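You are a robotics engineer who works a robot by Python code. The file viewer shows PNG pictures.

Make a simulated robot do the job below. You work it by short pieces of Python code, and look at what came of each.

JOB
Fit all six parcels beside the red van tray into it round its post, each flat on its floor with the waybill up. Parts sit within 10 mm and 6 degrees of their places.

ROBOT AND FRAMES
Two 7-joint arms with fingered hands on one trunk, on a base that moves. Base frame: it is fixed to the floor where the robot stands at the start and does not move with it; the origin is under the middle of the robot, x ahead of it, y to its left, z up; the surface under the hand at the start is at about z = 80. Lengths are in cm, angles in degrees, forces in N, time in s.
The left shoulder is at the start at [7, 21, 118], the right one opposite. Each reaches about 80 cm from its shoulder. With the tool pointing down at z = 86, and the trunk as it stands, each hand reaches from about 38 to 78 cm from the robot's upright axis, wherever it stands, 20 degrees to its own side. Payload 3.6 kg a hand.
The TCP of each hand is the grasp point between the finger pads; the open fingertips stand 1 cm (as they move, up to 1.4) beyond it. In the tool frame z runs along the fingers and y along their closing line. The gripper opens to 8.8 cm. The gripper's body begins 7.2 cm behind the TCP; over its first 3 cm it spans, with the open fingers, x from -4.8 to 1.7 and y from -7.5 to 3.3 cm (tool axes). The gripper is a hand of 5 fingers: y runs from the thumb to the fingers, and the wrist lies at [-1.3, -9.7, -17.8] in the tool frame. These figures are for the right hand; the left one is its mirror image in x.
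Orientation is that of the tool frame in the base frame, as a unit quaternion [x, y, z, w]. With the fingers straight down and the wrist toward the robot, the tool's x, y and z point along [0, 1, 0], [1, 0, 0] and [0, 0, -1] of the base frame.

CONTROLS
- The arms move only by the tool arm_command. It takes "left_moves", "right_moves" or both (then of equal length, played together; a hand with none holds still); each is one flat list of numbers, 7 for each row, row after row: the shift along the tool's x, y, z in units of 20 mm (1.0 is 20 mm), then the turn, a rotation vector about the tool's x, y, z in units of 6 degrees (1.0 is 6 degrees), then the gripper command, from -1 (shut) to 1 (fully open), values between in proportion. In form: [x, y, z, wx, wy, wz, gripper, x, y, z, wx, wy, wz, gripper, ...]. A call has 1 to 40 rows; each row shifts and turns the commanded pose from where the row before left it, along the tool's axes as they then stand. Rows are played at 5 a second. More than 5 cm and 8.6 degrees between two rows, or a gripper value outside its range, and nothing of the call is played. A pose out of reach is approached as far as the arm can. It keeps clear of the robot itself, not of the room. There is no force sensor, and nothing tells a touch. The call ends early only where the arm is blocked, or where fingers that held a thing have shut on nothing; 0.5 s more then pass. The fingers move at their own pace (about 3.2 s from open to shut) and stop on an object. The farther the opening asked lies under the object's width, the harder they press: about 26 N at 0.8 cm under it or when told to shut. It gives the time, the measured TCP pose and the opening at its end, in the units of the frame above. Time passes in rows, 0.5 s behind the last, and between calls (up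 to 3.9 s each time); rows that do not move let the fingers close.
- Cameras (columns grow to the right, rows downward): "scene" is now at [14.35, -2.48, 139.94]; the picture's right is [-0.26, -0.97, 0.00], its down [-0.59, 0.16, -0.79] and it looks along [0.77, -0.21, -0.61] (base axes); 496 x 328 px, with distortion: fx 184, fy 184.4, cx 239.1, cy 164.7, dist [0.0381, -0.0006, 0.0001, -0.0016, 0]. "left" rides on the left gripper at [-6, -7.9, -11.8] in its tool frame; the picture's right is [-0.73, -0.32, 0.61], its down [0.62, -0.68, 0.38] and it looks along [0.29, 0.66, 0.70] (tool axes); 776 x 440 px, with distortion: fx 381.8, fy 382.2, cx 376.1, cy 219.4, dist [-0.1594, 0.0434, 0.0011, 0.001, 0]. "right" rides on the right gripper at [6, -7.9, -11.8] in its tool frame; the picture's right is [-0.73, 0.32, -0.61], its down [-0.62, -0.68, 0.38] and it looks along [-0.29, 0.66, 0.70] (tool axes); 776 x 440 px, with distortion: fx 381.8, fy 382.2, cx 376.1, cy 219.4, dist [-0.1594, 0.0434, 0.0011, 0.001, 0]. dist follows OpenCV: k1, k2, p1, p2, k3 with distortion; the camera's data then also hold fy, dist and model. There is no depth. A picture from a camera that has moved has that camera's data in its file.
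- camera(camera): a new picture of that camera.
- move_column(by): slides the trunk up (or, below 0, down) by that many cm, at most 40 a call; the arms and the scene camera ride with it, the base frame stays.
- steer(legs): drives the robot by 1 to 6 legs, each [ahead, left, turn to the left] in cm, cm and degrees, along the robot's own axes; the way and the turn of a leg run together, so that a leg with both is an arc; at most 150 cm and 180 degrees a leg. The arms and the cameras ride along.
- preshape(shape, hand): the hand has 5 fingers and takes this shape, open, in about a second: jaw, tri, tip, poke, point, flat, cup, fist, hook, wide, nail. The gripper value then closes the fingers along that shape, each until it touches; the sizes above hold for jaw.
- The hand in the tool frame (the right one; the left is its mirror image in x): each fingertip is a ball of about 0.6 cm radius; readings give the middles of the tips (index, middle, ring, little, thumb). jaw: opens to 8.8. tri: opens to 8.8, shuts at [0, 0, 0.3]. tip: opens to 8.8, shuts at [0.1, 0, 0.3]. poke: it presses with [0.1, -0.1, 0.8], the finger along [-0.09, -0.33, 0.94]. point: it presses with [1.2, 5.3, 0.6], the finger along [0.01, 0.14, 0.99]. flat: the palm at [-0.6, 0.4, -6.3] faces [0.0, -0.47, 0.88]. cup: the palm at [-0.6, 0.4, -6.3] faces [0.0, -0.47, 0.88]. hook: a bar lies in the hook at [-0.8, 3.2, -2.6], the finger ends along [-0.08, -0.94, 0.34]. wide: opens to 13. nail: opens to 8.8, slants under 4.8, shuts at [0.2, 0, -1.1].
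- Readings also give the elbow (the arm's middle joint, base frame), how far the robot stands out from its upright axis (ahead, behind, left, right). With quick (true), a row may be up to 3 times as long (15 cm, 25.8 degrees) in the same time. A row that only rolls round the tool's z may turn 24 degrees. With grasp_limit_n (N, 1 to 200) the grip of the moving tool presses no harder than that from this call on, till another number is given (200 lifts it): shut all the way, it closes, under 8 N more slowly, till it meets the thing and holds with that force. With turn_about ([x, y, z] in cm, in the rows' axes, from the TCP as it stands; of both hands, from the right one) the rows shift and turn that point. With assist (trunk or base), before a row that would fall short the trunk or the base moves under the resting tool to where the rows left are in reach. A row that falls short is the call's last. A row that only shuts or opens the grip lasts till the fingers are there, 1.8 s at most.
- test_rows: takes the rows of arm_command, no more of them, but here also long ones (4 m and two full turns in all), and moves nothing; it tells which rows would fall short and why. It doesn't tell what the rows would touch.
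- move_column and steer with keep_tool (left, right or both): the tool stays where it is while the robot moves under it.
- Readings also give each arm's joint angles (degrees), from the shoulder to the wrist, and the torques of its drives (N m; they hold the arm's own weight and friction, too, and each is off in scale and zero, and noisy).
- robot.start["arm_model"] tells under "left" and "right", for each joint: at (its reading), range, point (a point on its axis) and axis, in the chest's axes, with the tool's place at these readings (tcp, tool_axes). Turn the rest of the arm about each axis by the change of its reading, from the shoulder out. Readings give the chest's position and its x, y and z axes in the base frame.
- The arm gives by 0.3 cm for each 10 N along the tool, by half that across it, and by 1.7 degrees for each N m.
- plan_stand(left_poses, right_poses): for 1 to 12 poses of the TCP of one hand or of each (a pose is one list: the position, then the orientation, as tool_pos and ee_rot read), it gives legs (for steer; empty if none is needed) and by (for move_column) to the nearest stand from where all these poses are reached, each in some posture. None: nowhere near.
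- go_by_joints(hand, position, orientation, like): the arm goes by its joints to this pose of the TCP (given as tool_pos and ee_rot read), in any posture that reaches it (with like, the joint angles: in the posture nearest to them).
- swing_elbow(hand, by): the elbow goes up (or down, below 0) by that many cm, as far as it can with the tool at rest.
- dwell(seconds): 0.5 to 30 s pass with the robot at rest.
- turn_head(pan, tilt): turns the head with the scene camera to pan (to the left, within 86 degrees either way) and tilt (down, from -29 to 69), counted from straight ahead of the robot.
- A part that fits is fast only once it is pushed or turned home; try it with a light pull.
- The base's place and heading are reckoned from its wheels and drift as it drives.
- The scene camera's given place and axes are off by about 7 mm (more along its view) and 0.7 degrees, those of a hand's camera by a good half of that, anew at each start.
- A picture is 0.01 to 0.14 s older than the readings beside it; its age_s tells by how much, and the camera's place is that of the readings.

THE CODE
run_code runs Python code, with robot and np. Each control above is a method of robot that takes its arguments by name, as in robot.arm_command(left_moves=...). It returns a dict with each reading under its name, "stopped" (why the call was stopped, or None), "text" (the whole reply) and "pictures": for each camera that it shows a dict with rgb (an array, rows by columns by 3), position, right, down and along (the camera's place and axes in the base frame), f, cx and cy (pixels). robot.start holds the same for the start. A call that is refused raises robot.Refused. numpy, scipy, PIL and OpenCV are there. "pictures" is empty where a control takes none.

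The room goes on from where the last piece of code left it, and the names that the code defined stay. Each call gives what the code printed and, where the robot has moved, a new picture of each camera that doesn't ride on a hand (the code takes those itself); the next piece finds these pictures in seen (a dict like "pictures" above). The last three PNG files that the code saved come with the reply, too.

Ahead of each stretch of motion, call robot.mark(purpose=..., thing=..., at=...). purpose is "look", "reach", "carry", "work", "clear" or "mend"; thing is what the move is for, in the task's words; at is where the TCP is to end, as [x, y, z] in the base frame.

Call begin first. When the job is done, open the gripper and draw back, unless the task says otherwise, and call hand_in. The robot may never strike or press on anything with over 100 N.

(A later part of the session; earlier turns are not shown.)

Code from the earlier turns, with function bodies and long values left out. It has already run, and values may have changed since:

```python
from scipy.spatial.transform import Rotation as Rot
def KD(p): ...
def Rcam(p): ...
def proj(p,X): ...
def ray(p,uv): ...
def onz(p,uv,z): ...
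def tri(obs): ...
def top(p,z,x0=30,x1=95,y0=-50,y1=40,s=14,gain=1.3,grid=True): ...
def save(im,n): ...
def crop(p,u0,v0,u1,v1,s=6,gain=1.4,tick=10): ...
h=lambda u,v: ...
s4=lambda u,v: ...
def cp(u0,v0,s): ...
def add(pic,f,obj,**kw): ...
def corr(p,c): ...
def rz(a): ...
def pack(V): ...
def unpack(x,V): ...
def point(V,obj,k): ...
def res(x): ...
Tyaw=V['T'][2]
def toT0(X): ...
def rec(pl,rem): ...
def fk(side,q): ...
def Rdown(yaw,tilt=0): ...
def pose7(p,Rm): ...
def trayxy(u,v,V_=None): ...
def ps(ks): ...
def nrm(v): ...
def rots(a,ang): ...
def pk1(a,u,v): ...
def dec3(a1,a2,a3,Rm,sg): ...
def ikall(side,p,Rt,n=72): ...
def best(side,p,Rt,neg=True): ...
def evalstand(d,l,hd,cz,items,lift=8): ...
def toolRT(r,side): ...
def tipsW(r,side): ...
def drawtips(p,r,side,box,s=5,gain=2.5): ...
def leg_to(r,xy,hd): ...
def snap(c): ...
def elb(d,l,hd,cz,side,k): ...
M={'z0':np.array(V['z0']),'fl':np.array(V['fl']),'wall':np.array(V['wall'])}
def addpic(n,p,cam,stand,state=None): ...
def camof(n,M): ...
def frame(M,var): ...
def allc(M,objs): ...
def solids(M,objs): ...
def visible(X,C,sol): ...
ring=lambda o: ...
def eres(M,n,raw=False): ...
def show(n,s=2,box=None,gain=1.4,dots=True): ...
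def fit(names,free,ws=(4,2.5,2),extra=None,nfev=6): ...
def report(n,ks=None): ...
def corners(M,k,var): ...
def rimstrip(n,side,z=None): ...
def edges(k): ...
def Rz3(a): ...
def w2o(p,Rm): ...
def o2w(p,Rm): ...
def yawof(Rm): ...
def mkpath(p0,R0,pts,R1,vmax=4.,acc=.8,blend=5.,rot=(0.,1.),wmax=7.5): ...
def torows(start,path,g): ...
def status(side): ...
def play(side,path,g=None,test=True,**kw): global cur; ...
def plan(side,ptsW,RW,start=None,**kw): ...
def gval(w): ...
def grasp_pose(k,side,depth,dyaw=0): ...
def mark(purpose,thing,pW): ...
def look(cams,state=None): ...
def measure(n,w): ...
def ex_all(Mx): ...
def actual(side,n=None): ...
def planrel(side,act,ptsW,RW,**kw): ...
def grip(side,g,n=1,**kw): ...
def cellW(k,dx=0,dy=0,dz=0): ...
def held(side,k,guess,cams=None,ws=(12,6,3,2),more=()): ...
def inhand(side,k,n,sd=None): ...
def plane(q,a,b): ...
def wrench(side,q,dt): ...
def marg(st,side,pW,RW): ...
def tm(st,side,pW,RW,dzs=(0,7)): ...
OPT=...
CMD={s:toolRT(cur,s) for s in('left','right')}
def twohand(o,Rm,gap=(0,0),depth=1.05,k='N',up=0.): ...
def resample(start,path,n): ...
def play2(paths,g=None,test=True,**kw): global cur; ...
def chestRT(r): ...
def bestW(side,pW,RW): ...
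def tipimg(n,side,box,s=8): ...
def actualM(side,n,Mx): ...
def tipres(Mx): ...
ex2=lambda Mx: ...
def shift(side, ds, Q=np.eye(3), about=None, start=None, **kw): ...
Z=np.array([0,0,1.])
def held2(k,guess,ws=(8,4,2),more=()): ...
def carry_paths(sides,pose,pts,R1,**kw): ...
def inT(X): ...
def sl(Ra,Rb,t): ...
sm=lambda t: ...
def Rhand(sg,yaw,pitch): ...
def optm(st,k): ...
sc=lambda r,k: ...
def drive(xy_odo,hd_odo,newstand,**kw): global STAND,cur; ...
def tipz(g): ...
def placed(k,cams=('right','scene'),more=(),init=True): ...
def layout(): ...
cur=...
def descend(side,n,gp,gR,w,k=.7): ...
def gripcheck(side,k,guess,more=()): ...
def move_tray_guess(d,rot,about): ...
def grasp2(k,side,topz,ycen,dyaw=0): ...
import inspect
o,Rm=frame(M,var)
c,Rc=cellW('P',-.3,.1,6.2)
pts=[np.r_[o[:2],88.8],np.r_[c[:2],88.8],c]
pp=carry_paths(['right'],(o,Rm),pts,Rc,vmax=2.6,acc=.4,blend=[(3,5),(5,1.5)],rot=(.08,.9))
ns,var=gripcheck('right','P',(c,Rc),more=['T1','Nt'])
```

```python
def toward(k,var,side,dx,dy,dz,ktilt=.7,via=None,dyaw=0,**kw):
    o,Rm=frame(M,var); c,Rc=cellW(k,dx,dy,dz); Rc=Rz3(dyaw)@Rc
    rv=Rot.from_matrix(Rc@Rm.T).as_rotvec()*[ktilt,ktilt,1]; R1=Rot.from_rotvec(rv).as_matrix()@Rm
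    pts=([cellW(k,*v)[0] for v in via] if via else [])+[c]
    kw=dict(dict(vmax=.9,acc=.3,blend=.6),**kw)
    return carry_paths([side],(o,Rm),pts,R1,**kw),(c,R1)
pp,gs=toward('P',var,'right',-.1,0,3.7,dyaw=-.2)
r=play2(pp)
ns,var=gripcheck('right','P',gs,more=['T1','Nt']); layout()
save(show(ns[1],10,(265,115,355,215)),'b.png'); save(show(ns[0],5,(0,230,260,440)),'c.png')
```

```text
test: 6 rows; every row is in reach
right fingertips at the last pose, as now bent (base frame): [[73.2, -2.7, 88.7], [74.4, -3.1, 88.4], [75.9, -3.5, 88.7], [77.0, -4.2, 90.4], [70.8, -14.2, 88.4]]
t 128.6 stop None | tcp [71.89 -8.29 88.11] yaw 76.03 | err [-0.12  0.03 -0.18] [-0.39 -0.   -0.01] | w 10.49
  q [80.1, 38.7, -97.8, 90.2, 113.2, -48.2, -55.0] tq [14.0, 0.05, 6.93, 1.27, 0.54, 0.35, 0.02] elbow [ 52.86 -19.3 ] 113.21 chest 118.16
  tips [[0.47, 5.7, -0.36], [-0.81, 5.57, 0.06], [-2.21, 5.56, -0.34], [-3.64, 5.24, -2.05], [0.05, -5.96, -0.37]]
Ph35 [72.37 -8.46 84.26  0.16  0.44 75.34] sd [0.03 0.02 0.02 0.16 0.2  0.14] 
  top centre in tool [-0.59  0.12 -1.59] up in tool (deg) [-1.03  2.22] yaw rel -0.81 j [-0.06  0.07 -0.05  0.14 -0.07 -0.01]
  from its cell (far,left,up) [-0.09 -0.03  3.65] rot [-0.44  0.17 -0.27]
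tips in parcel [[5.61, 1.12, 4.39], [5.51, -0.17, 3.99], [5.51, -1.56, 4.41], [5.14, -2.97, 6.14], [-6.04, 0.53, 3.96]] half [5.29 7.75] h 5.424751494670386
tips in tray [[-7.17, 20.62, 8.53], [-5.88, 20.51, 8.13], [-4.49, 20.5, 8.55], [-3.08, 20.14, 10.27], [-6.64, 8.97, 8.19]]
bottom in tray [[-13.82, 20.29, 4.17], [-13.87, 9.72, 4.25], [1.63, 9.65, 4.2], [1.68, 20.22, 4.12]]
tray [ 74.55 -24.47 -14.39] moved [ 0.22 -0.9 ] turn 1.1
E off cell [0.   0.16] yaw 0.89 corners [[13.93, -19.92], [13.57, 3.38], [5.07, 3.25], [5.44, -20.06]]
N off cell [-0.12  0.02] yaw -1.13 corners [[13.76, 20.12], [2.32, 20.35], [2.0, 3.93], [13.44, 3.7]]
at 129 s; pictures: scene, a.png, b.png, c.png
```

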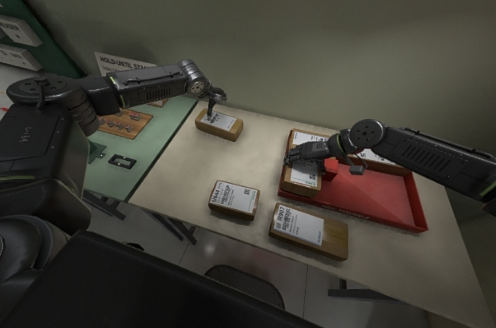

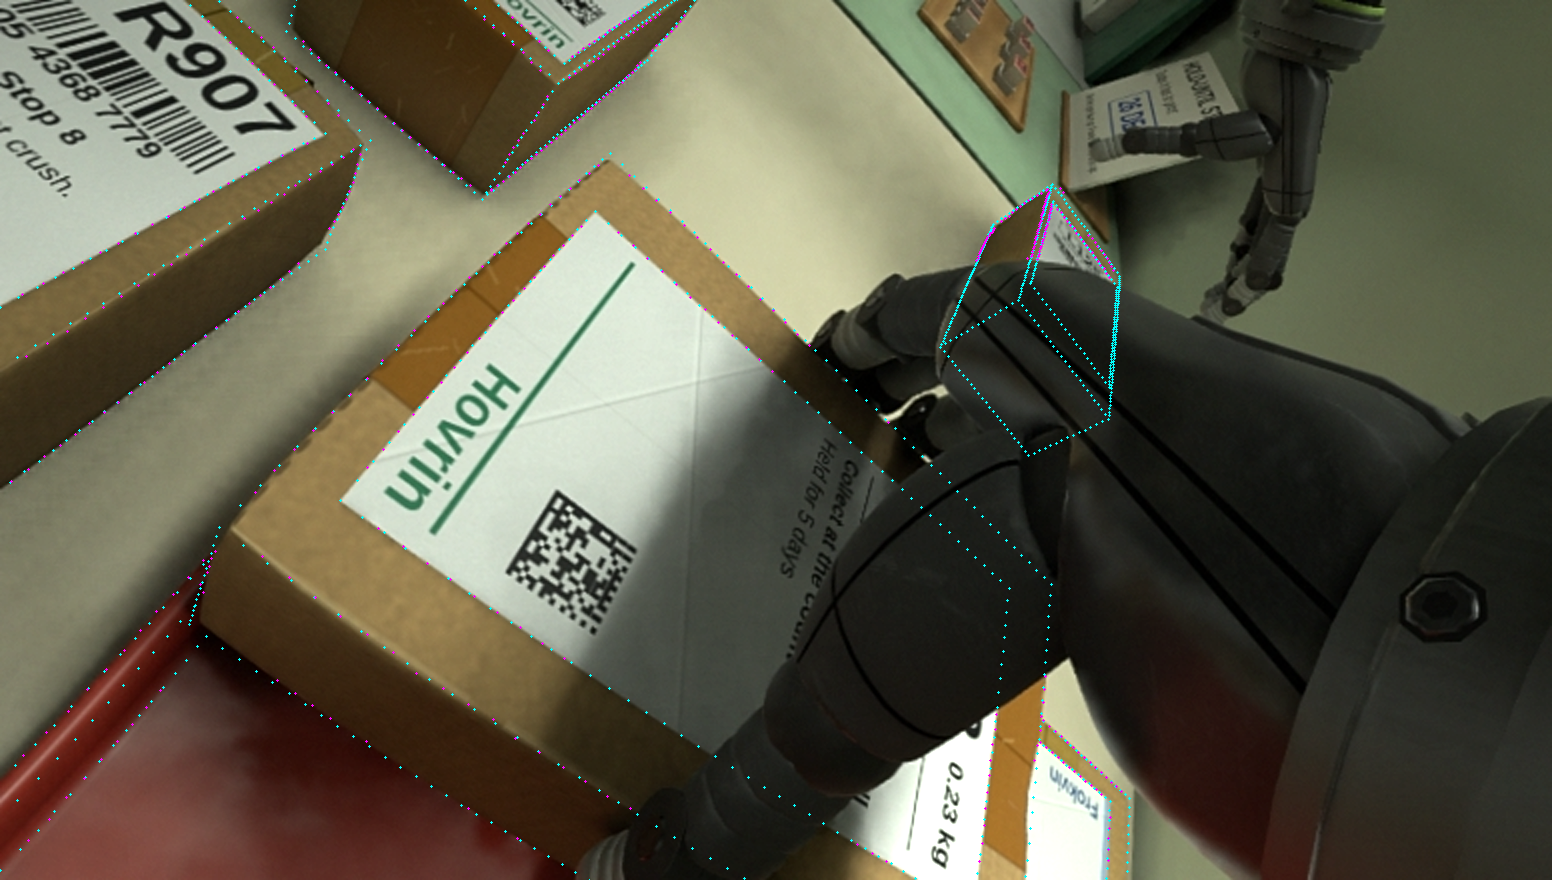

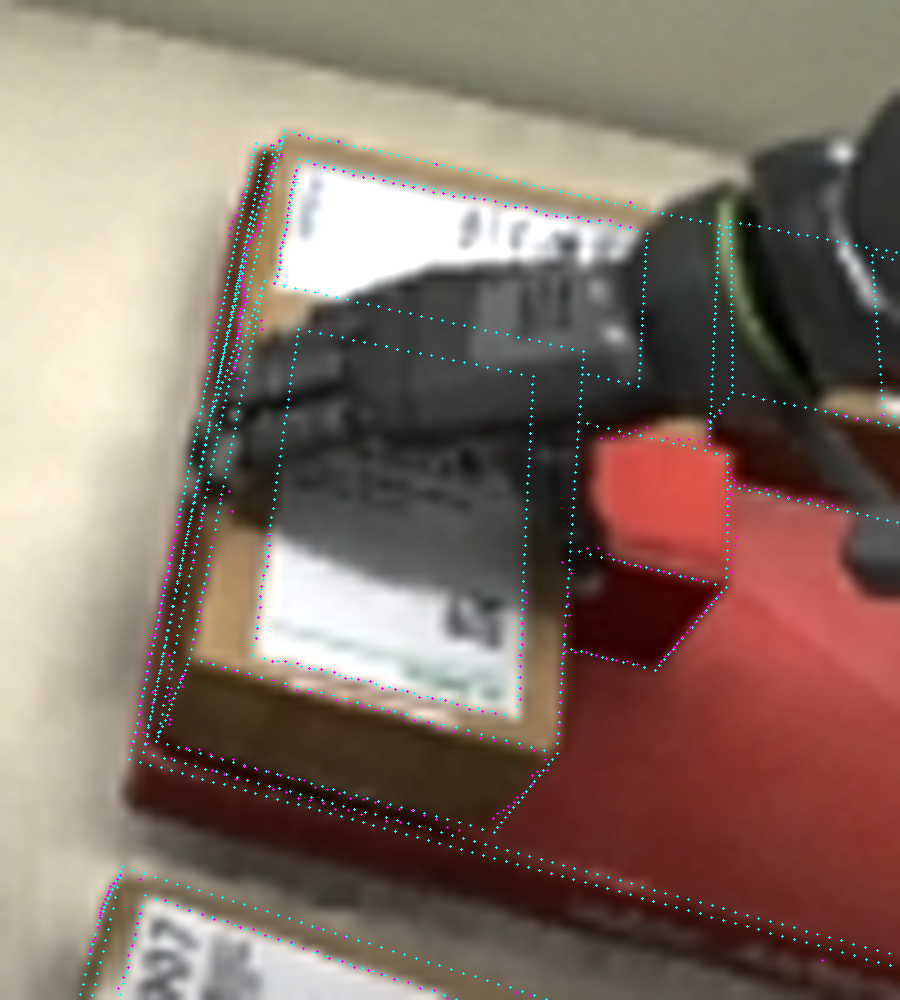

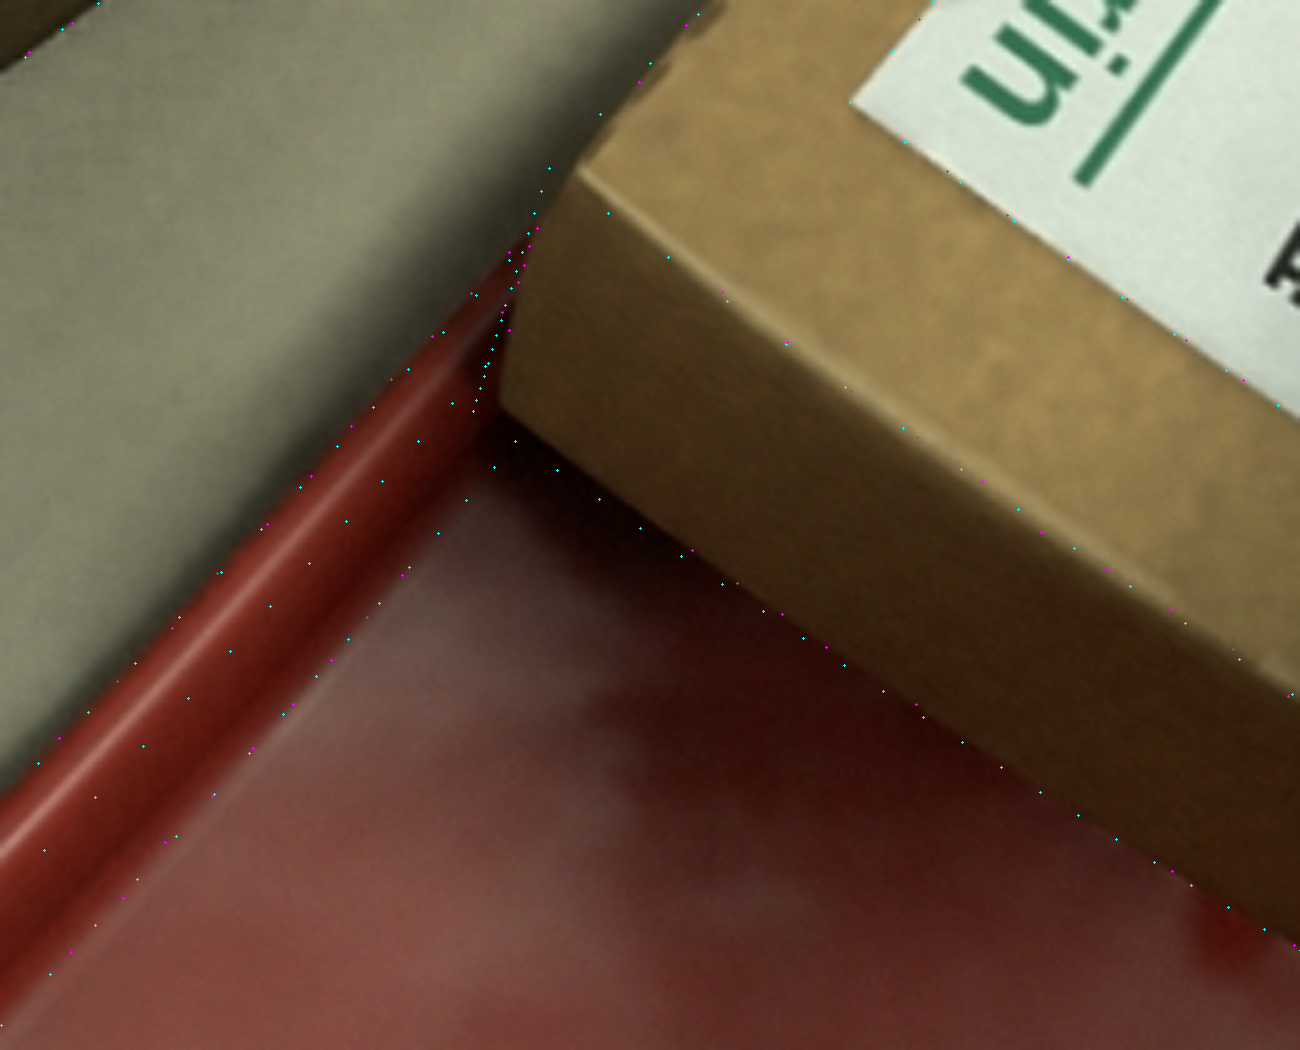

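```python
pp,gs=toward('P',var,'right',.08,0,.12,dyaw=-.2,ktilt=.3,via=[(.08,0,3.2)],blend=.3)
r=play2(pp)
ns,var=gripcheck('right','P',gs,more=['T1','Nt']); layout()
save(show(ns[1],10,(265,115,355,215)),'b.png')
```

```text
test: 7 rows; every row is in reach
right fingertips at the last pose, as now bent (base frame): [[73.3, -2.8, 85.2], [74.6, -3.2, 84.9], [76.0, -3.5, 85.2], [77.2, -4.2, 86.9], [71.0, -14.2, 84.8]]
t 130.4 stop None | tcp [72.05 -8.4  84.64] yaw 76.38 | err [-0.13 -0.05 -0.12] [-0.18 -0.08  0.26] | w 10.43
  q [75.4, 37.1, -97.3, 86.4, 112.6, -46.6, -59.1] tq [13.71, -0.57, 6.93, 1.95, 0.79, 0.4, 0.12] elbow [ 53.27 -19.  ] 111.32 chest 118.17
  tips [[0.55, 5.63, -0.21], [-0.82, 5.57, -0.04], [-2.21, 5.56, -0.34], [-3.64, 5.24, -2.05], [0.1, -6.11, -0.35]]
Ph36 [72.46 -8.57 80.66  0.31  0.15 75.43] sd [0.03 0.03 0.02 0.19 0.25 0.14] 
  top centre in tool [-0.62  0.11 -1.5 ] up in tool (deg) [-1.17  2.33] yaw rel -0.84 j [-0.16  0.02 -0.07  0.05 -0.    0.2 ]
  from its cell (far,left,up) [ 0.11 -0.11  0.06] rot [-0.15  0.31 -0.63]
tips in parcel [[5.55, 1.23, 4.33], [5.52, -0.14, 4.19], [5.51, -1.53, 4.52], [5.15, -2.93, 6.24], [-6.18, 0.61, 4.0]] half [5.29 7.75] h 5.424751494670386
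tips in tray [[-7.04, 20.47, 4.91], [-5.67, 20.42, 4.76], [-4.28, 20.4, 5.08], [-2.88, 20.02, 6.8], [-6.55, 8.73, 4.61]]
bottom in tray [[-13.59, 20.27, 0.62], [-13.7, 9.69, 0.64], [1.8, 9.52, 0.56], [1.91, 20.1, 0.53]]
tray [ 74.59 -24.44 -13.94] moved [ 0.25 -0.86] turn 1.5
E off cell [-0.09  0.05] yaw 0.45 corners [[13.75, -20.07], [13.56, 3.24], [5.07, 3.17], [5.25, -20.13]]
N off cell [-0.06 -0.07] yaw -1.17 corners [[13.83, 20.02], [2.39, 20.25], [2.05, 3.83], [13.49, 3.6]]
at 130 s; pictures: scene, a.png, b.png
```

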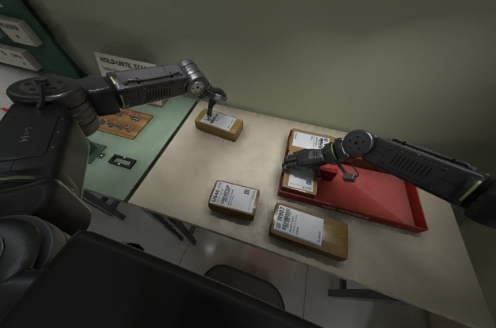

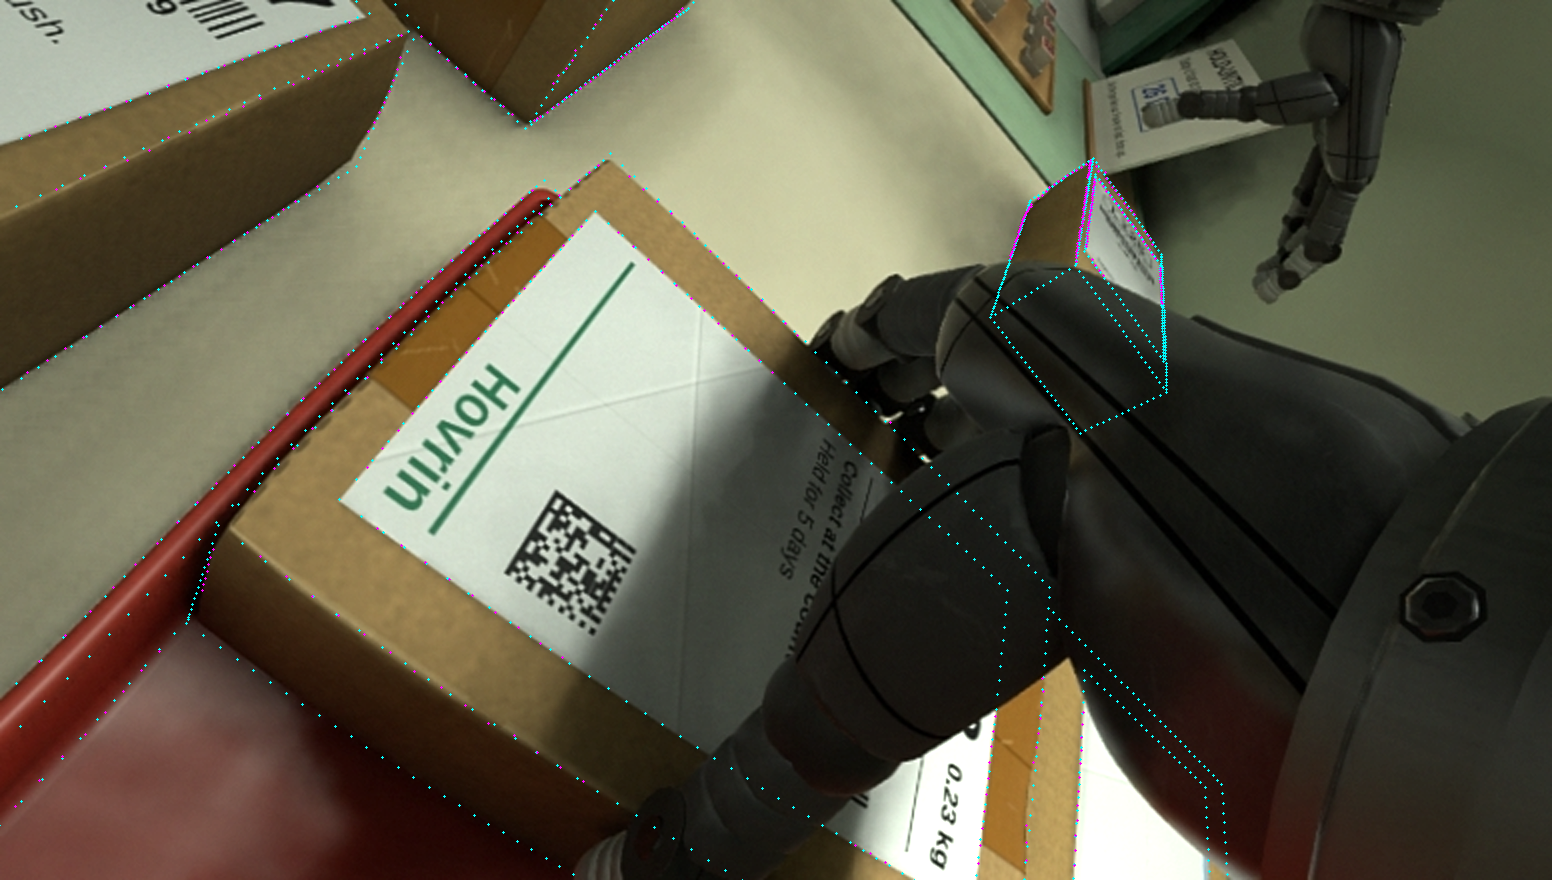

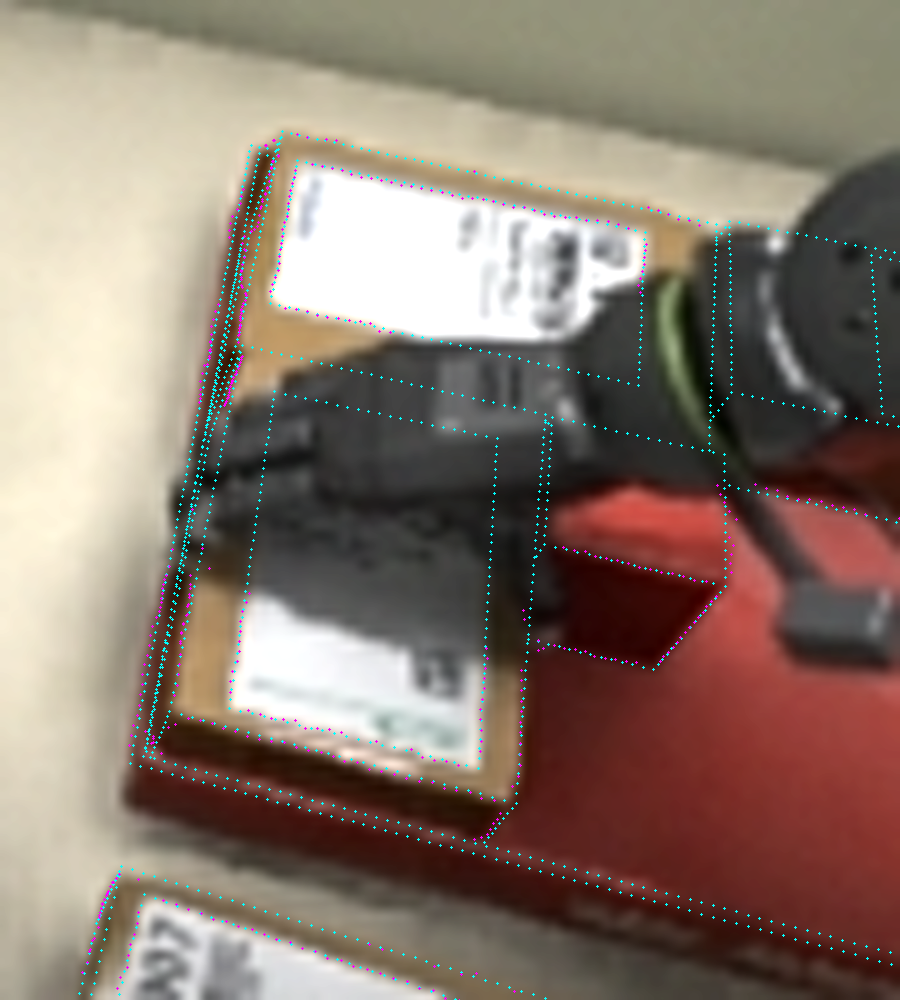

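```python
import re
print(OPT)
import time; t0=time.time()
for st in [(21,19.3,-1.3),(22,14,-24),(20,19,-24),(18,19,-24),(16,19,-24),(14,19,-24),(18,22,-24),(18,16,-18),(16,14,-18),(14,14,-14),(12,19,-10),(10,22,-3),(12,26,-10),(14,28,-20),(18,28,-30)]:
    print(st,{k:optm(st+(118,),k) for k in 'LRU'}, round(time.time()-t0))
```

```text
{'E': [('left', -90, 0), ('right', 90, 0)], 'L': [('left', 0, -90), ('right', 0, 90)], 'P': [('right', 0, 90)], 'R': [('right', 0, 0), ('left', 0, 0)], 'U': [('left', 0, 0), ('right', 0, 0)]}
(21, 19.3, -1.3) {'L': [(37, -99), (-99, 4)], 'R': [(-99, 22), (4, -2)], 'U': [(-99, -99), (7, 33)]} 0
(22, 14, -24) {'L': [(47, 20), (-99, -99)], 'R': [(13, 29), (1, 12)], 'U': [(-99, 18), (-9, 35)]} 0
(20, 19, -24) {'L': [(34, -99), (-99, -99)], 'R': [(13, 32), (7, 13)], 'U': [(-99, 18), (-1, 36)]} 0
(18, 19, -24) {'L': [(39, -99), (-99, -99)], 'R': [(16, 33), (7, 14)], 'U': [(-99, 17), (0, 31)]} 0
(16, 19, -24) {'L': [(40, -99), (-99, -99)], 'R': [(19, 34), (9, 15)], 'U': [(-99, 10), (0, 19)]} 0
(14, 19, -24) {'L': [(40, -99), (-99, -99)], 'R': [(21, 36), (8, 16)], 'U': [(-99, -99), (0, -99)]} 0
(18, 22, -24) {'L': [(38, -99), (-99, -99)], 'R': [(15, 35), (8, 15)], 'U': [(-99, -99), (4, 29)]} 0
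(18, 16, -18) {'L': [(40, -99), (-99, -99)], 'R': [(14, 29), (7, 15)], 'U': [(-99, 15), (-1, 36)]} 0
(16, 14, -18) {'L': [(41, -99), (-99, -99)], 'R': [(16, 30), (7, 16)], 'U': [(-99, 17), (-3, 34)]} 0
(14, 14, -14) {'L': [(32, -99), (-99, -99)], 'R': [(16, 30), (9, 17)], 'U': [(-99, -99), (0, 33)]} 0
(12, 19, -10) {'L': [(21, -99), (-99, -99)], 'R': [(17, 32), (13, 3)], 'U': [(7, -99), (9, 28)]} 0
(10, 22, -3) {'L': [(-99, -99), (-99, -99)], 'R': [(15, 33), (10, -99)], 'U': [(12, -99), (16, 29)]} 0
(12, 26, -10) {'L': [(26, -99), (-99, -99)], 'R': [(16, 36), (9, -99)], 'U': [(9, -99), (17, 20)]} 0
(14, 28, -20) {'L': [(35, -99), (-99, -99)], 'R': [(20, 39), (11, -99)], 'U': [(3, -99), (14, -99)]} 0
(18, 28, -30) {'L': [(32, -99), (-99, -99)], 'R': [(19, 39), (8, 14)], 'U': [(-99, -99), (8, -99)]} 0
at 130 s; pictures: none, as the robot has not moved
```

```python
for st in [(22,14,-24),(22,15,-24),(22,16,-24),(22,16,-28),(22,17,-28),(22,17,-32),(21,14,-24),(21,15,-28),(22,13,-20),(22,12,-16),(22,10,-12)]:
    c=cellW('L',dz=4)[0]; Rg=Rdown(M['T1'][2]-90)
    print(st,[ (round(m_), None if q is None else q.round().astype(int).tolist()) for m_,q,E in [marg(st+(118,),'left',c+Z*dz,Rg) for dz in (0,7)]])
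def rackd(E): return np.hypot(max(E[0]-22,0),max(E[1]+41.3,0))
def relW(st,a,l,z): return np.r_[rz(Tyaw)@st[:2]+rz(Tyaw+st[2])@[a,l],z]
st=(22,14,-24,118)
for a,l,z in [(45,-35,94),(52,-35,94),(58,-35,94),(52,-30,94),(58,-42,94)]:
    for yaw in (0,30):
        for tilt in (0,-20):
            pw=relW(st,a,l,z);Rw=Rdown(Tyaw+st[2]+yaw,tilt)
            m_,q,E=marg(st,'right',pw,Rw); print((a,l,z),yaw,tilt,Rw[:,2].round(2),toT0(pw).round(),round(m_),None if E is None else (E.round(1),round(rackd(E),1)))
```

```text
(22, 14, -24) [(20, [71, -2, -84, 40, 91, -46, -30]), (25, [81, 2, -93, 50, 99, -47, -22])]
(22, 15, -24) [(14, [71, -6, -84, 34, 93, -46, -34]), (22, [81, -1, -92, 45, 100, -48, -24])]
(22, 16, -24) [(6, [72, -10, -83, 26, 95, -47, -38]), (19, [81, -4, -92, 40, 101, -48, -27])]
(22, 16, -28) [(21, [71, 0, -84, 41, 90, -46, -28]), (28, [82, 5, -92, 50, 97, -47, -20])]
(22, 17, -28) [(15, [71, -3, -83, 35, 92, -46, -31]), (25, [81, 2, -92, 46, 99, -47, -22])]
(22, 17, -32) [(26, [71, 6, -84, 46, 87, -45, -23]), (33, [82, 10, -92, 54, 95, -46, -16])]
(21, 14, -24) [(14, [71, -4, -84, 34, 94, -47, -35]), (24, [81, 1, -92, 46, 101, -48, -26])]
(21, 15, -28) [(21, [71, 2, -84, 41, 91, -46, -30]), (29, [82, 6, -92, 50, 99, -47, -22])]
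(22, 13, -20) [(13, [71, -8, -84, 33, 94, -47, -36]), (20, [81, -3, -92, 45, 101, -48, -27])]
(22, 12, -16) [(3, [71, -16, -84, 23, 97, -49, -44]), (14, [81, -9, -92, 39, 104, -50, -32])]
(22, 10, -12) [(1, [71, -20, -84, 21, 99, -50, -48]), (11, [81, -12, -93, 38, 105, -50, -34])]
(45, -35, 94) 0 0 [ 0.  0. -1.] [ 49. -36.] 20 (array([ 11. , -37.5, 117.2]), np.float64(3.8))
(45, -35, 94) 0 -20 [ 0.26 -0.22 -0.94] [ 49. -36.] 12 (array([  6. , -35. , 112.8]), np.float64(6.3))
(45, -35, 94) 30 0 [ 0.  0. -1.] [ 49. -36.] 29 (array([ 10.5, -37.3, 116.3]), np.float64(4.0))
(45, -35, 94) 30 -20 [ 0.34 -0.06 -0.94] [ 49. -36.] 26 (array([  5.2, -33.4, 108.5]), np.float64(7.9))
(52, -35, 94) 0 0 [ 0.  0. -1.] [ 55. -39.] 29 (array([ 17.7, -38.6, 119.3]), np.float64(2.7))
(52, -35, 94) 0 -20 [ 0.26 -0.22 -0.94] [ 55. -39.] 25 (array([ 12.8, -37.8, 114.8]), np.float64(3.5))
(52, -35, 94) 30 0 [ 0.  0. -1.] [ 55. -39.] 38 (array([ 17.4, -38.6, 118.3]), np.float64(2.7))
(52, -35, 94) 30 -20 [ 0.34 -0.06 -0.94] [ 55. -39.] 40 (array([ 12.7, -37.9, 116.2]), np.float64(3.4))
(58, -35, 94) 0 0 [ 0.  0. -1.] [ 61. -42.] 35 (array([ 22.9, -38.5, 118.3]), np.float64(2.9))
(58, -35, 94) 0 -20 [ 0.26 -0.22 -0.94] [ 61. -42.] 38 (array([ 18.7, -38.7, 116.7]), np.float64(2.6))
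(58, -35, 94) 30 0 [ 0.  0. -1.] [ 61. -42.] 38 (array([ 23. , -38.5, 117.4]), np.float64(3.0))
(58, -35, 94) 30 -20 [ 0.34 -0.06 -0.94] [ 61. -42.] 53 (array([ 17.7, -38.2, 112.8]), np.float64(3.1))
(52, -30, 94) 0 0 [ 0.  0. -1.] [ 57. -35.] 29 (array([ 20.7, -38.6, 119.9]), np.float64(2.7))
(52, -30, 94) 0 -20 [ 0.26 -0.22 -0.94] [ 57. -35.] 21 (array([ 17.2, -38.6, 118.1]), np.float64(2.7))
(52, -30, 94) 30 0 [ 0.  0. -1.] [ 57. -35.] 36 (array([ 18.9, -38.6, 116.2]), np.float64(2.7))
(52, -30, 94) 30 -20 [ 0.34 -0.06 -0.94] [ 57. -35.] 33 (array([ 14.7, -38.3, 117. ]), np.float64(3.0))
(58, -42, 94) 0 0 [ 0.  0. -1.] [ 58. -48.] 37 (array([ 20.5, -38.7, 117.3]), np.float64(2.6))
(58, -42, 94) 0 -20 [ 0.26 -0.22 -0.94] [ 58. -48.] 46 (array([ 15.8, -38.4, 115.7]), np.float64(2.9))
(58, -42, 94) 30 0 [ 0.  0. -1.] [ 58. -48.] 37 (array([ 22.3, -38.6, 118.2]), np.float64(2.7))
(58, -42, 94) 30 -20 [ 0.34 -0.06 -0.94] [ 58. -48.] 43 (array([ 17. , -38. , 111.9]), np.float64(3.3))
at 130 s; pictures: none, as the robot has not moved
```

```python
for st in [(22,19,-34),(22,20,-36),(22,20,-38),(21,20,-38),(20,20,-38),(20,20,-42),(21,21,-40),(21,19,-36)]:
    c=cellW('L',dz=4)[0]; Rg=Rdown(M['T1'][2]-90)
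    print(st,[ (round(m_), None if q is None else q.round().astype(int).tolist()) for m_,q,E in [marg(st+(118,),'left',c+Z*dz,Rg) for dz in (0,7)]], optm(st+(118,),'R')[0])
    m_,q,E=marg(st+(118,),'right',relW(st,44,-12,92),Rdown(Tyaw+st[2]+7)); print('    park',round(m_),E.round(1),round(rackd(E),1))
for st in [(10,22,-3),(12,24,-7),(10,24,-7),(11,25,-10),(9,22,-5),(8,22,0),(12,24,-12),(13,25,-15)]:
    print(st,optm(st+(118,),'R')[0],optm(st+(118,),'U')[1])
q=camof(ns[1],M); print(toT0(q['position']),q['position'][2])
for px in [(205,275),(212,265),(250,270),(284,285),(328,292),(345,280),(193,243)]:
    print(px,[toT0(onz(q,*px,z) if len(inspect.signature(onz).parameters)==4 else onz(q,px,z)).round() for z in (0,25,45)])
```

```text
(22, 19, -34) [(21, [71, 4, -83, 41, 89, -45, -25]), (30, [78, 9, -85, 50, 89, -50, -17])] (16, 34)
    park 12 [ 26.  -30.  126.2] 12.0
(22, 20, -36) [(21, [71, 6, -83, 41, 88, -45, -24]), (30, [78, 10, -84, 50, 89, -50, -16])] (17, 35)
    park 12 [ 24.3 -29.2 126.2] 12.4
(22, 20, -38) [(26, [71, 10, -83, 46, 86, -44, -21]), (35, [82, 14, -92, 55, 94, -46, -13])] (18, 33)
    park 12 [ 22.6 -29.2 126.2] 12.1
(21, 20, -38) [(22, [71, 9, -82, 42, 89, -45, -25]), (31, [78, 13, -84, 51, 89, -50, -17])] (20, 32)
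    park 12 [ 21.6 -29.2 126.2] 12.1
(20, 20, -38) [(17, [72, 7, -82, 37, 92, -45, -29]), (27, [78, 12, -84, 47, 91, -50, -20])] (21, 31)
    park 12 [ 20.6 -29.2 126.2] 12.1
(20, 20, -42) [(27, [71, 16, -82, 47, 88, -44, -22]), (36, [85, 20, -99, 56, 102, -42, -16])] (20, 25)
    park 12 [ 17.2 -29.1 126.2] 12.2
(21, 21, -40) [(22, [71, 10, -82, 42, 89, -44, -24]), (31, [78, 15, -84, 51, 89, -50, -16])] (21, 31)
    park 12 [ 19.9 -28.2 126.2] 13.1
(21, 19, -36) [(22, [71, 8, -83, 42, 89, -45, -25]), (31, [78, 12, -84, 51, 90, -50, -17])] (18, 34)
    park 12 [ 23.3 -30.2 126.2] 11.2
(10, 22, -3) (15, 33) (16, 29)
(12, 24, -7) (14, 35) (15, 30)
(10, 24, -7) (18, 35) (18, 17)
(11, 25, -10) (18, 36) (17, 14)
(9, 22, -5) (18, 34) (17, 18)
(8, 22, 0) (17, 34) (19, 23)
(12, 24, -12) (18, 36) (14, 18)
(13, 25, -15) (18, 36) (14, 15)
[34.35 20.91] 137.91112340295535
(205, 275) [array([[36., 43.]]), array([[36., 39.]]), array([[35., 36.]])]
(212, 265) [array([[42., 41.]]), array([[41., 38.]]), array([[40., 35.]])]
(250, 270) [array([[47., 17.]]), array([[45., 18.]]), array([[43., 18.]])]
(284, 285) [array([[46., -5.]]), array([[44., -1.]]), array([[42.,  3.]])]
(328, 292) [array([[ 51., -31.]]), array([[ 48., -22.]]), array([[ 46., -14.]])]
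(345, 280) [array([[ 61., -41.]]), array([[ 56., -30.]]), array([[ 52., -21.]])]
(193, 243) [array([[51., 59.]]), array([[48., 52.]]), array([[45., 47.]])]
at 130 s; pictures: none, as the robot has not moved
```

```python
S1=(21,19.3,-1.3); S2=(21.5,20,-38); S3=(10,22,-3)
def standW():
    x,y,h=cur['robot x, y, heading']; p,Rm=o2w(np.array([x,y,0.]),Rz3(h)); return np.r_[p[:2],0],Rz3(np.degrees(np.arctan2(Rm[1,0],Rm[0,0])))
def tabW(st): return np.r_[rz(Tyaw)@st[:2],0],Rz3(Tyaw+st[2])
def asnow(st,p,Rm):
    b,Q=tabW(st); b0,Q0=standW(); return b0+Q0@Q.T@(p-b),Q0@Q.T@Rm
b0,Q0=standW(); print(toT0(b0),np.degrees(np.arctan2(Q0[1,0],Q0[0,0]))-Tyaw)
gpR,gRR=grasp2('R','right',-1.4,.2)
hp,hR=asnow(S3,gpR+Z*8,gRR); print(toT0(hp),hp[2])
p,Rm=o2w(*CMD['right'])
path=plan('right',[np.r_[p[:2],91.8],hp],hR,vmax=2.6,acc=.6,blend=[(3.5,4)],rot=(.22,1))
print([ (round(o2w(*x)[0][2],1),round(yawof(o2w(*x)[1]))) for x in path])
tr=play2({'right':path},g={'right':gval(12.2)},test='only')
if 'every row is in reach' in tr['text']:
    mark('clear','parcel F382',hp)
    grip('right',gval(12.6),1)
    play2({'right':path},g={'right':gval(12.6)},test=False)
    ns=placed('P',('right','scene','left'),more=['L0'])
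    save(show(ns[0]),'a.png'); save(show(ns[1],4,(120,50,496,280)),'b.png'); save(show(ns[2]),'c.png')
```

```text
[20.62 19.  ] -0.9722511751837626
[65.38  5.5 ] 91.41484995193875
[(np.float64(85.1), 76), (np.float64(86.0), 76), (np.float64(87.5), 76), (np.float64(89.1), 72), (np.float64(90.0), 65), (np.float64(90.6), 58), (np.float64(91.1), 50), (np.float64(91.4), 43), (np.float64(91.6), 35), (np.float64(91.6), 28), (np.float64(91.6), 21), (np.float64(91.6), 13), (np.float64(91.6), 6), (np.float64(91.5), -1), (np.float64(91.5), -7), (np.float64(91.5), -12), (np.float64(91.4), -14), (np.float64(91.4), -14)]
test: 18 rows; every row is in reach
right fingertips at the last pose, as now bent (base frame): [[70.3, -13.1, 91.6], [70.0, -14.4, 91.3], [69.6, -15.8, 91.6], [69.0, -17.0, 93.3], [58.9, -10.6, 91.7]]
t 132.1 stop None | tcp [72.32 -8.26 84.63] yaw 76.38 | err [ 0.14  0.09 -0.13] [-0.17  0.03  0.26] | w 12.74
  q [75.3, 36.8, -97.2, 85.9, 112.7, -46.7, -59.3] tq [13.53, 0.52, 5.68, 1.35, 0.48, -0.01, 0.02] elbow [ 53.06 -18.82] 111.19 chest 118.17
  tips [[0.47, 6.8, -0.98], [-0.86, 6.92, -1.0], [-2.31, 6.84, -1.34], [-3.81, 6.38, -3.08], [-0.12, -7.12, -1.34]]
t 136.5 stop None | tcp [ 64.51 -12.    91.32] yaw -14.11 | err [ 0.03  0.13 -0.09] [-0.09 -0.07  0.07] | w 12.6
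  q [90.2, 48.4, -109.6, 132.4, 38.2, -74.6, 93.6] tq [11.02, 0.52, 5.45, 1.48, -0.3, -0.09, 0.02] elbow [ 50.31 -23.59] 116.9 chest 117.99
  tips [[0.47, 6.8, -0.98], [-0.86, 6.92, -1.0], [-2.31, 6.84, -1.34], [-3.81, 6.38, -3.08], [0.0, -6.93, -1.2]]
tray [ 74.65 -24.59 -13.91] moved [ 0.35 -0.99] turn 1.6
E off cell [-0.02  0.08] yaw 0.36 corners [[13.8, -20.05], [13.66, 3.26], [5.16, 3.21], [5.31, -20.1]]
N off cell [-0.    0.05] yaw -1.14 corners [[13.88, 20.14], [2.44, 20.37], [2.11, 3.95], [13.56, 3.72]]
P off cell [0.05 0.16] yaw 0.01 corners [[-13.7, 20.45], [-13.7, 9.88], [1.8, 9.88], [1.8, 20.45]]
at 136 s; pictures: scene, a.png, b.png, c.png
```

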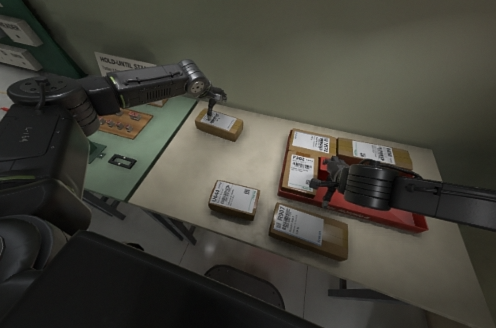

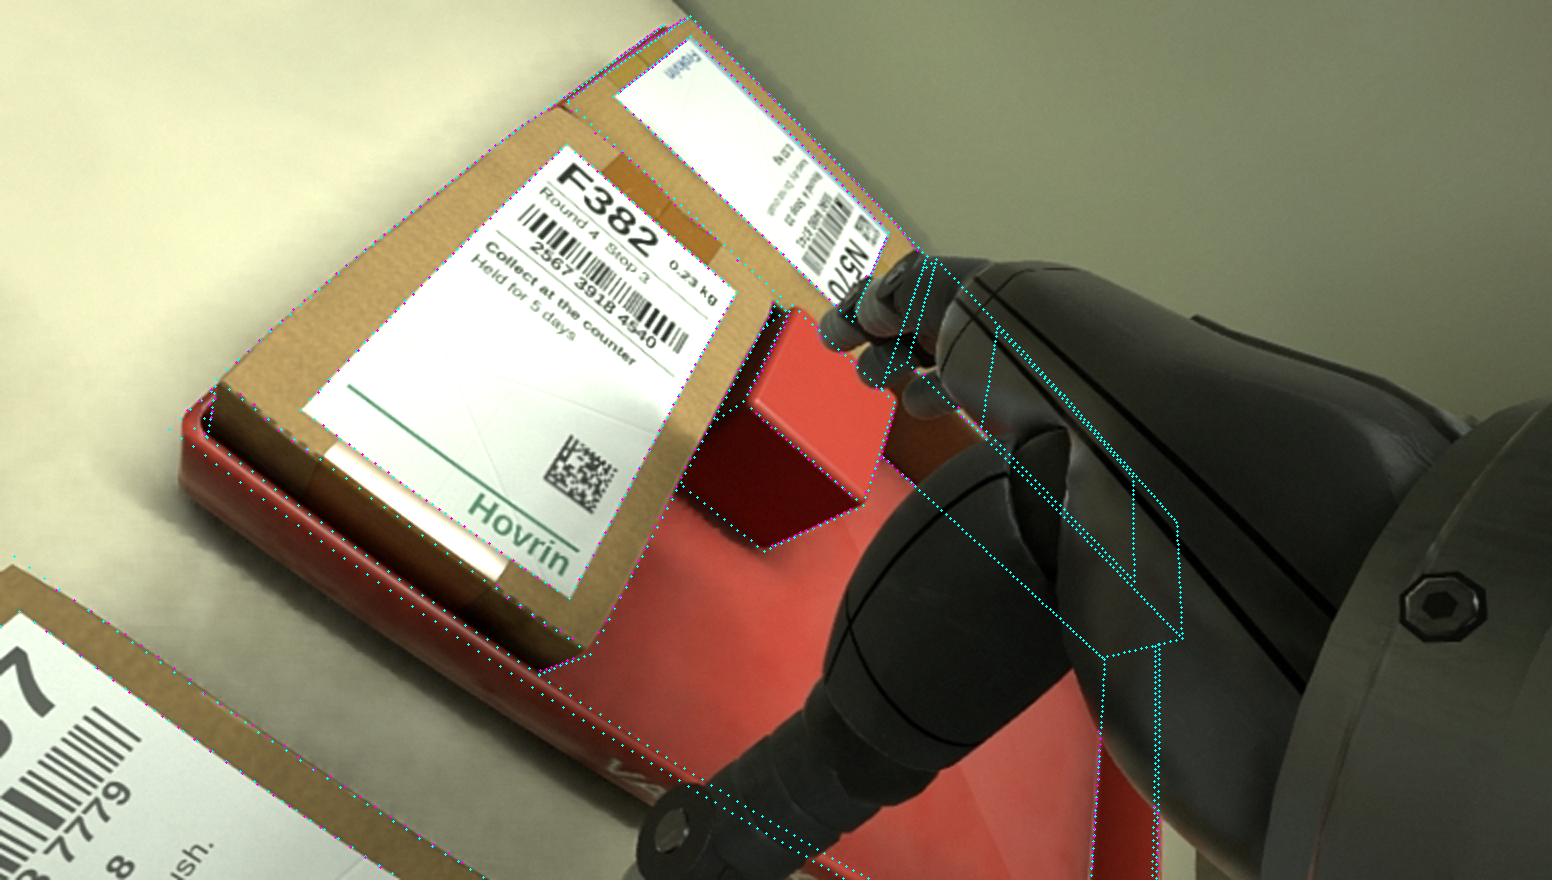

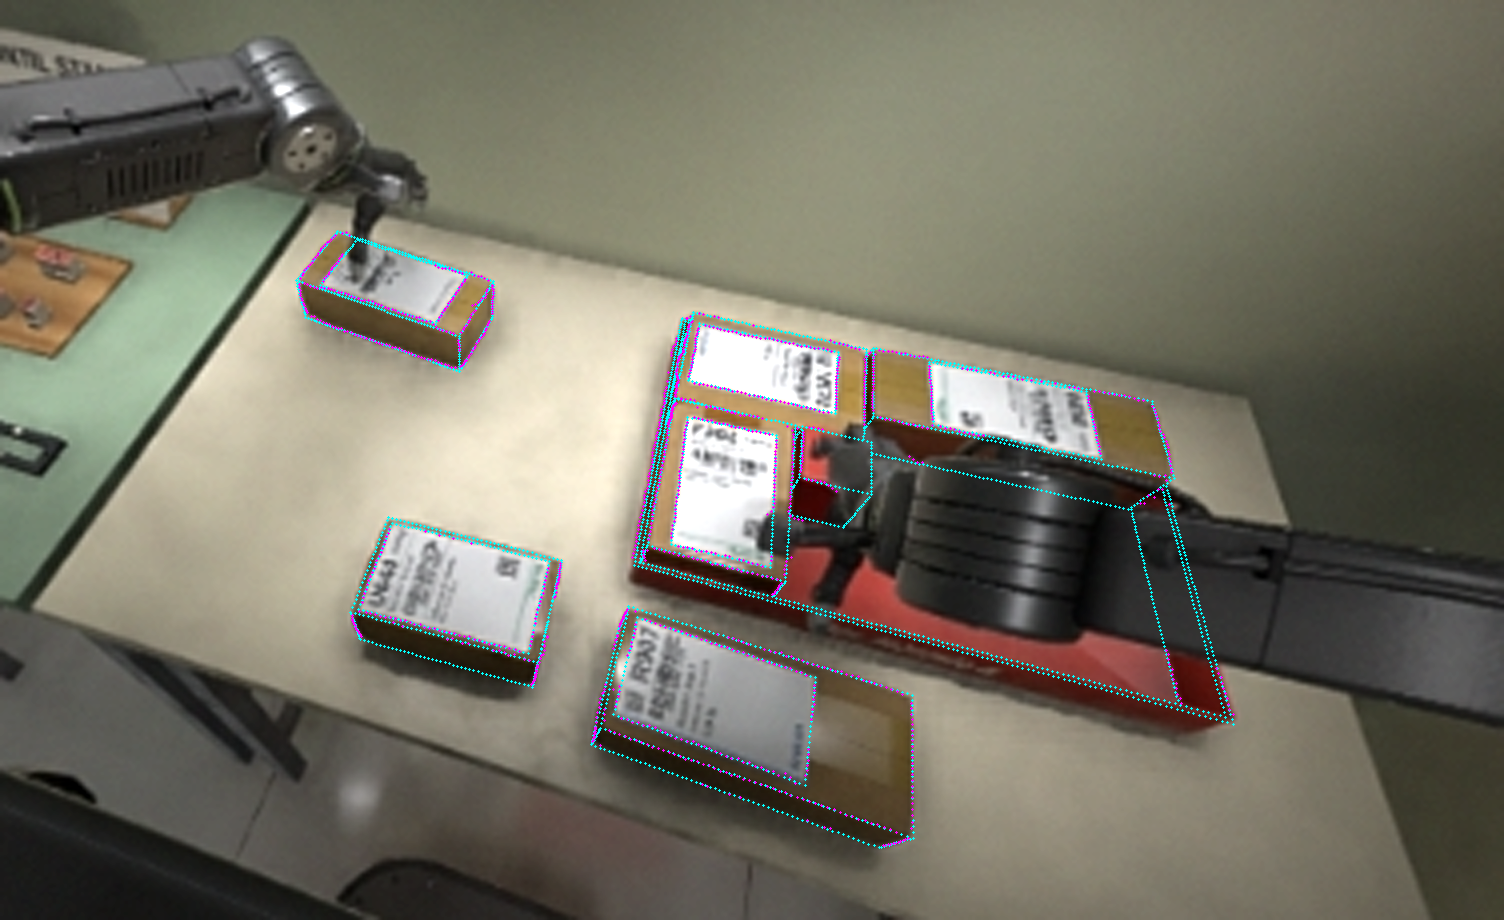

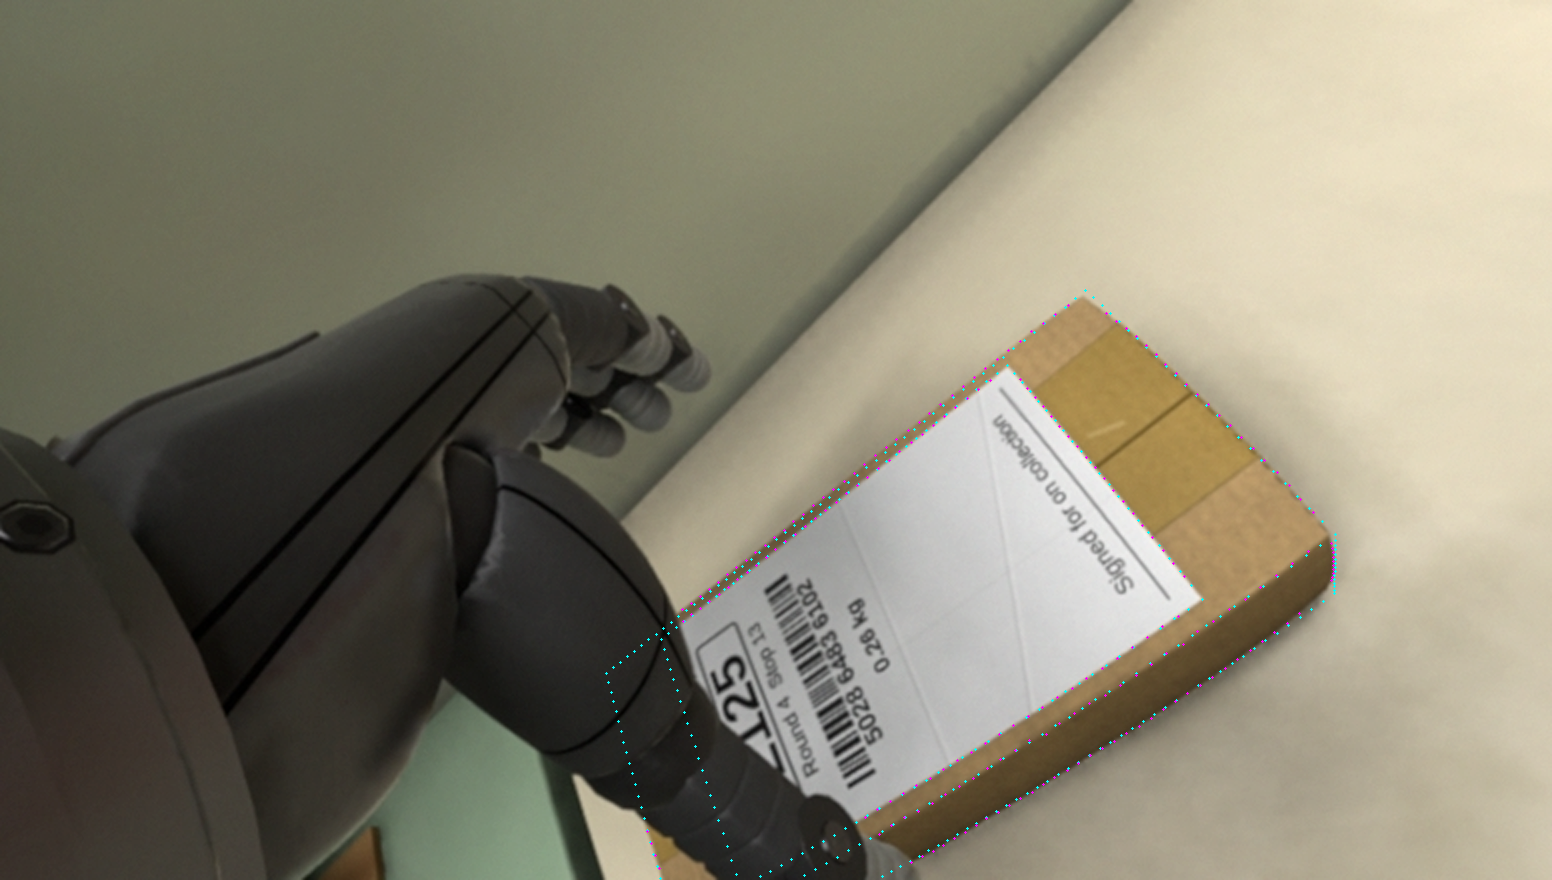

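```python
print(M['L0'],tipz(8.42))
gp,gR=grasp2('L','left',tipz(8.42)-1.4,.1)
mark('reach','parcel L125',gp)
r=descend('left',ns[2],gp,gR,10.8)
if r is None:
    grip('left',-1,2,grasp_limit_n=200)
    ns,var=gripcheck('left','L',frame(M,'L0'))
```

```text
[ 96.09  21.8  -21.7 ] 0.21800000000000005
offset [0.01 0.35 0.35]
test: 9 rows; every row is in reach
left fingertips at the last pose, as now bent (base frame): [[101.5, 18.6, 84.6], [102.1, 19.8, 84.4], [102.6, 21.1, 84.8], [102.7, 22.5, 86.4], [90.6, 23.5, 84.6]]
t 138.8 stop None | tcp [95.64 21.44 84.19] yaw -21.75 | err [-0.16  0.31  0.38] [ 0.01  0.11 -0.19] | w 10.83
  q [73.7, 46.2, -93.4, 73.3, 61.4, -39.5, 36.0] tq [12.95, 0.7, 4.68, 0.42, -0.11, 0.36, 0.21] elbow [51.88 59.38] 111.2 chest 117.99
  tips [[-0.56, 5.87, -0.44], [0.83, 5.93, -0.17], [2.27, 6.01, -0.65], [3.57, 5.64, -2.21], [0.0, -6.03, -0.34]]
t 140.9 stop None | tcp [95.63 21.48 84.35] yaw -21.91 | err [-0.17  0.35  0.54] [-0.08  0.05 -0.35] | w 8.53
  q [73.8, 46.3, -93.4, 73.4, 61.5, -39.6, 35.9] tq [11.88, -0.22, 3.72, -0.26, 0.01, 0.13, 0.18] elbow [51.9  59.85] 111.49 chest 117.96
  tips [[-0.53, 5.0, 0.06], [1.03, 4.86, 0.29], [2.29, 4.86, 0.02], [3.6, 4.6, -1.51], [0.04, -4.71, 0.17]]
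Lh38 [ 96.06  21.77  80.11   0.3   -0.35 -20.64] sd [0.07 0.04 0.06 0.21 0.24 0.17] 
  top centre in tool [ 0.3   0.25 -0.87] up in tool (deg) [-0.36 -0.39] yaw rel 1.27 j [-0.09  0.04 -0.   -0.   -0.04  0.02]
  from its cell (far,left,up) [14.14 66.15 -0.5 ] rot [-0.07 -0.49 83.27]
tips in parcel [[4.72, -0.94, 4.21], [4.61, 0.62, 3.97], [4.64, 1.88, 4.23], [4.42, 3.21, 5.75], [-4.97, -0.16, 4.16]] half [4.21 9.21] h 5.167015085375225
tips in tray [[14.19, 48.65, 4.26], [14.27, 50.21, 4.03], [14.45, 51.46, 4.3], [14.37, 52.79, 5.83], [4.66, 50.56, 4.16]]
bottom in tray [[14.9, 58.8, 0.1], [6.54, 59.79, 0.05], [4.39, 41.5, -0.04], [12.75, 40.51, 0.01]]
at 141 s; pictures: scene, a.png, b.png
```

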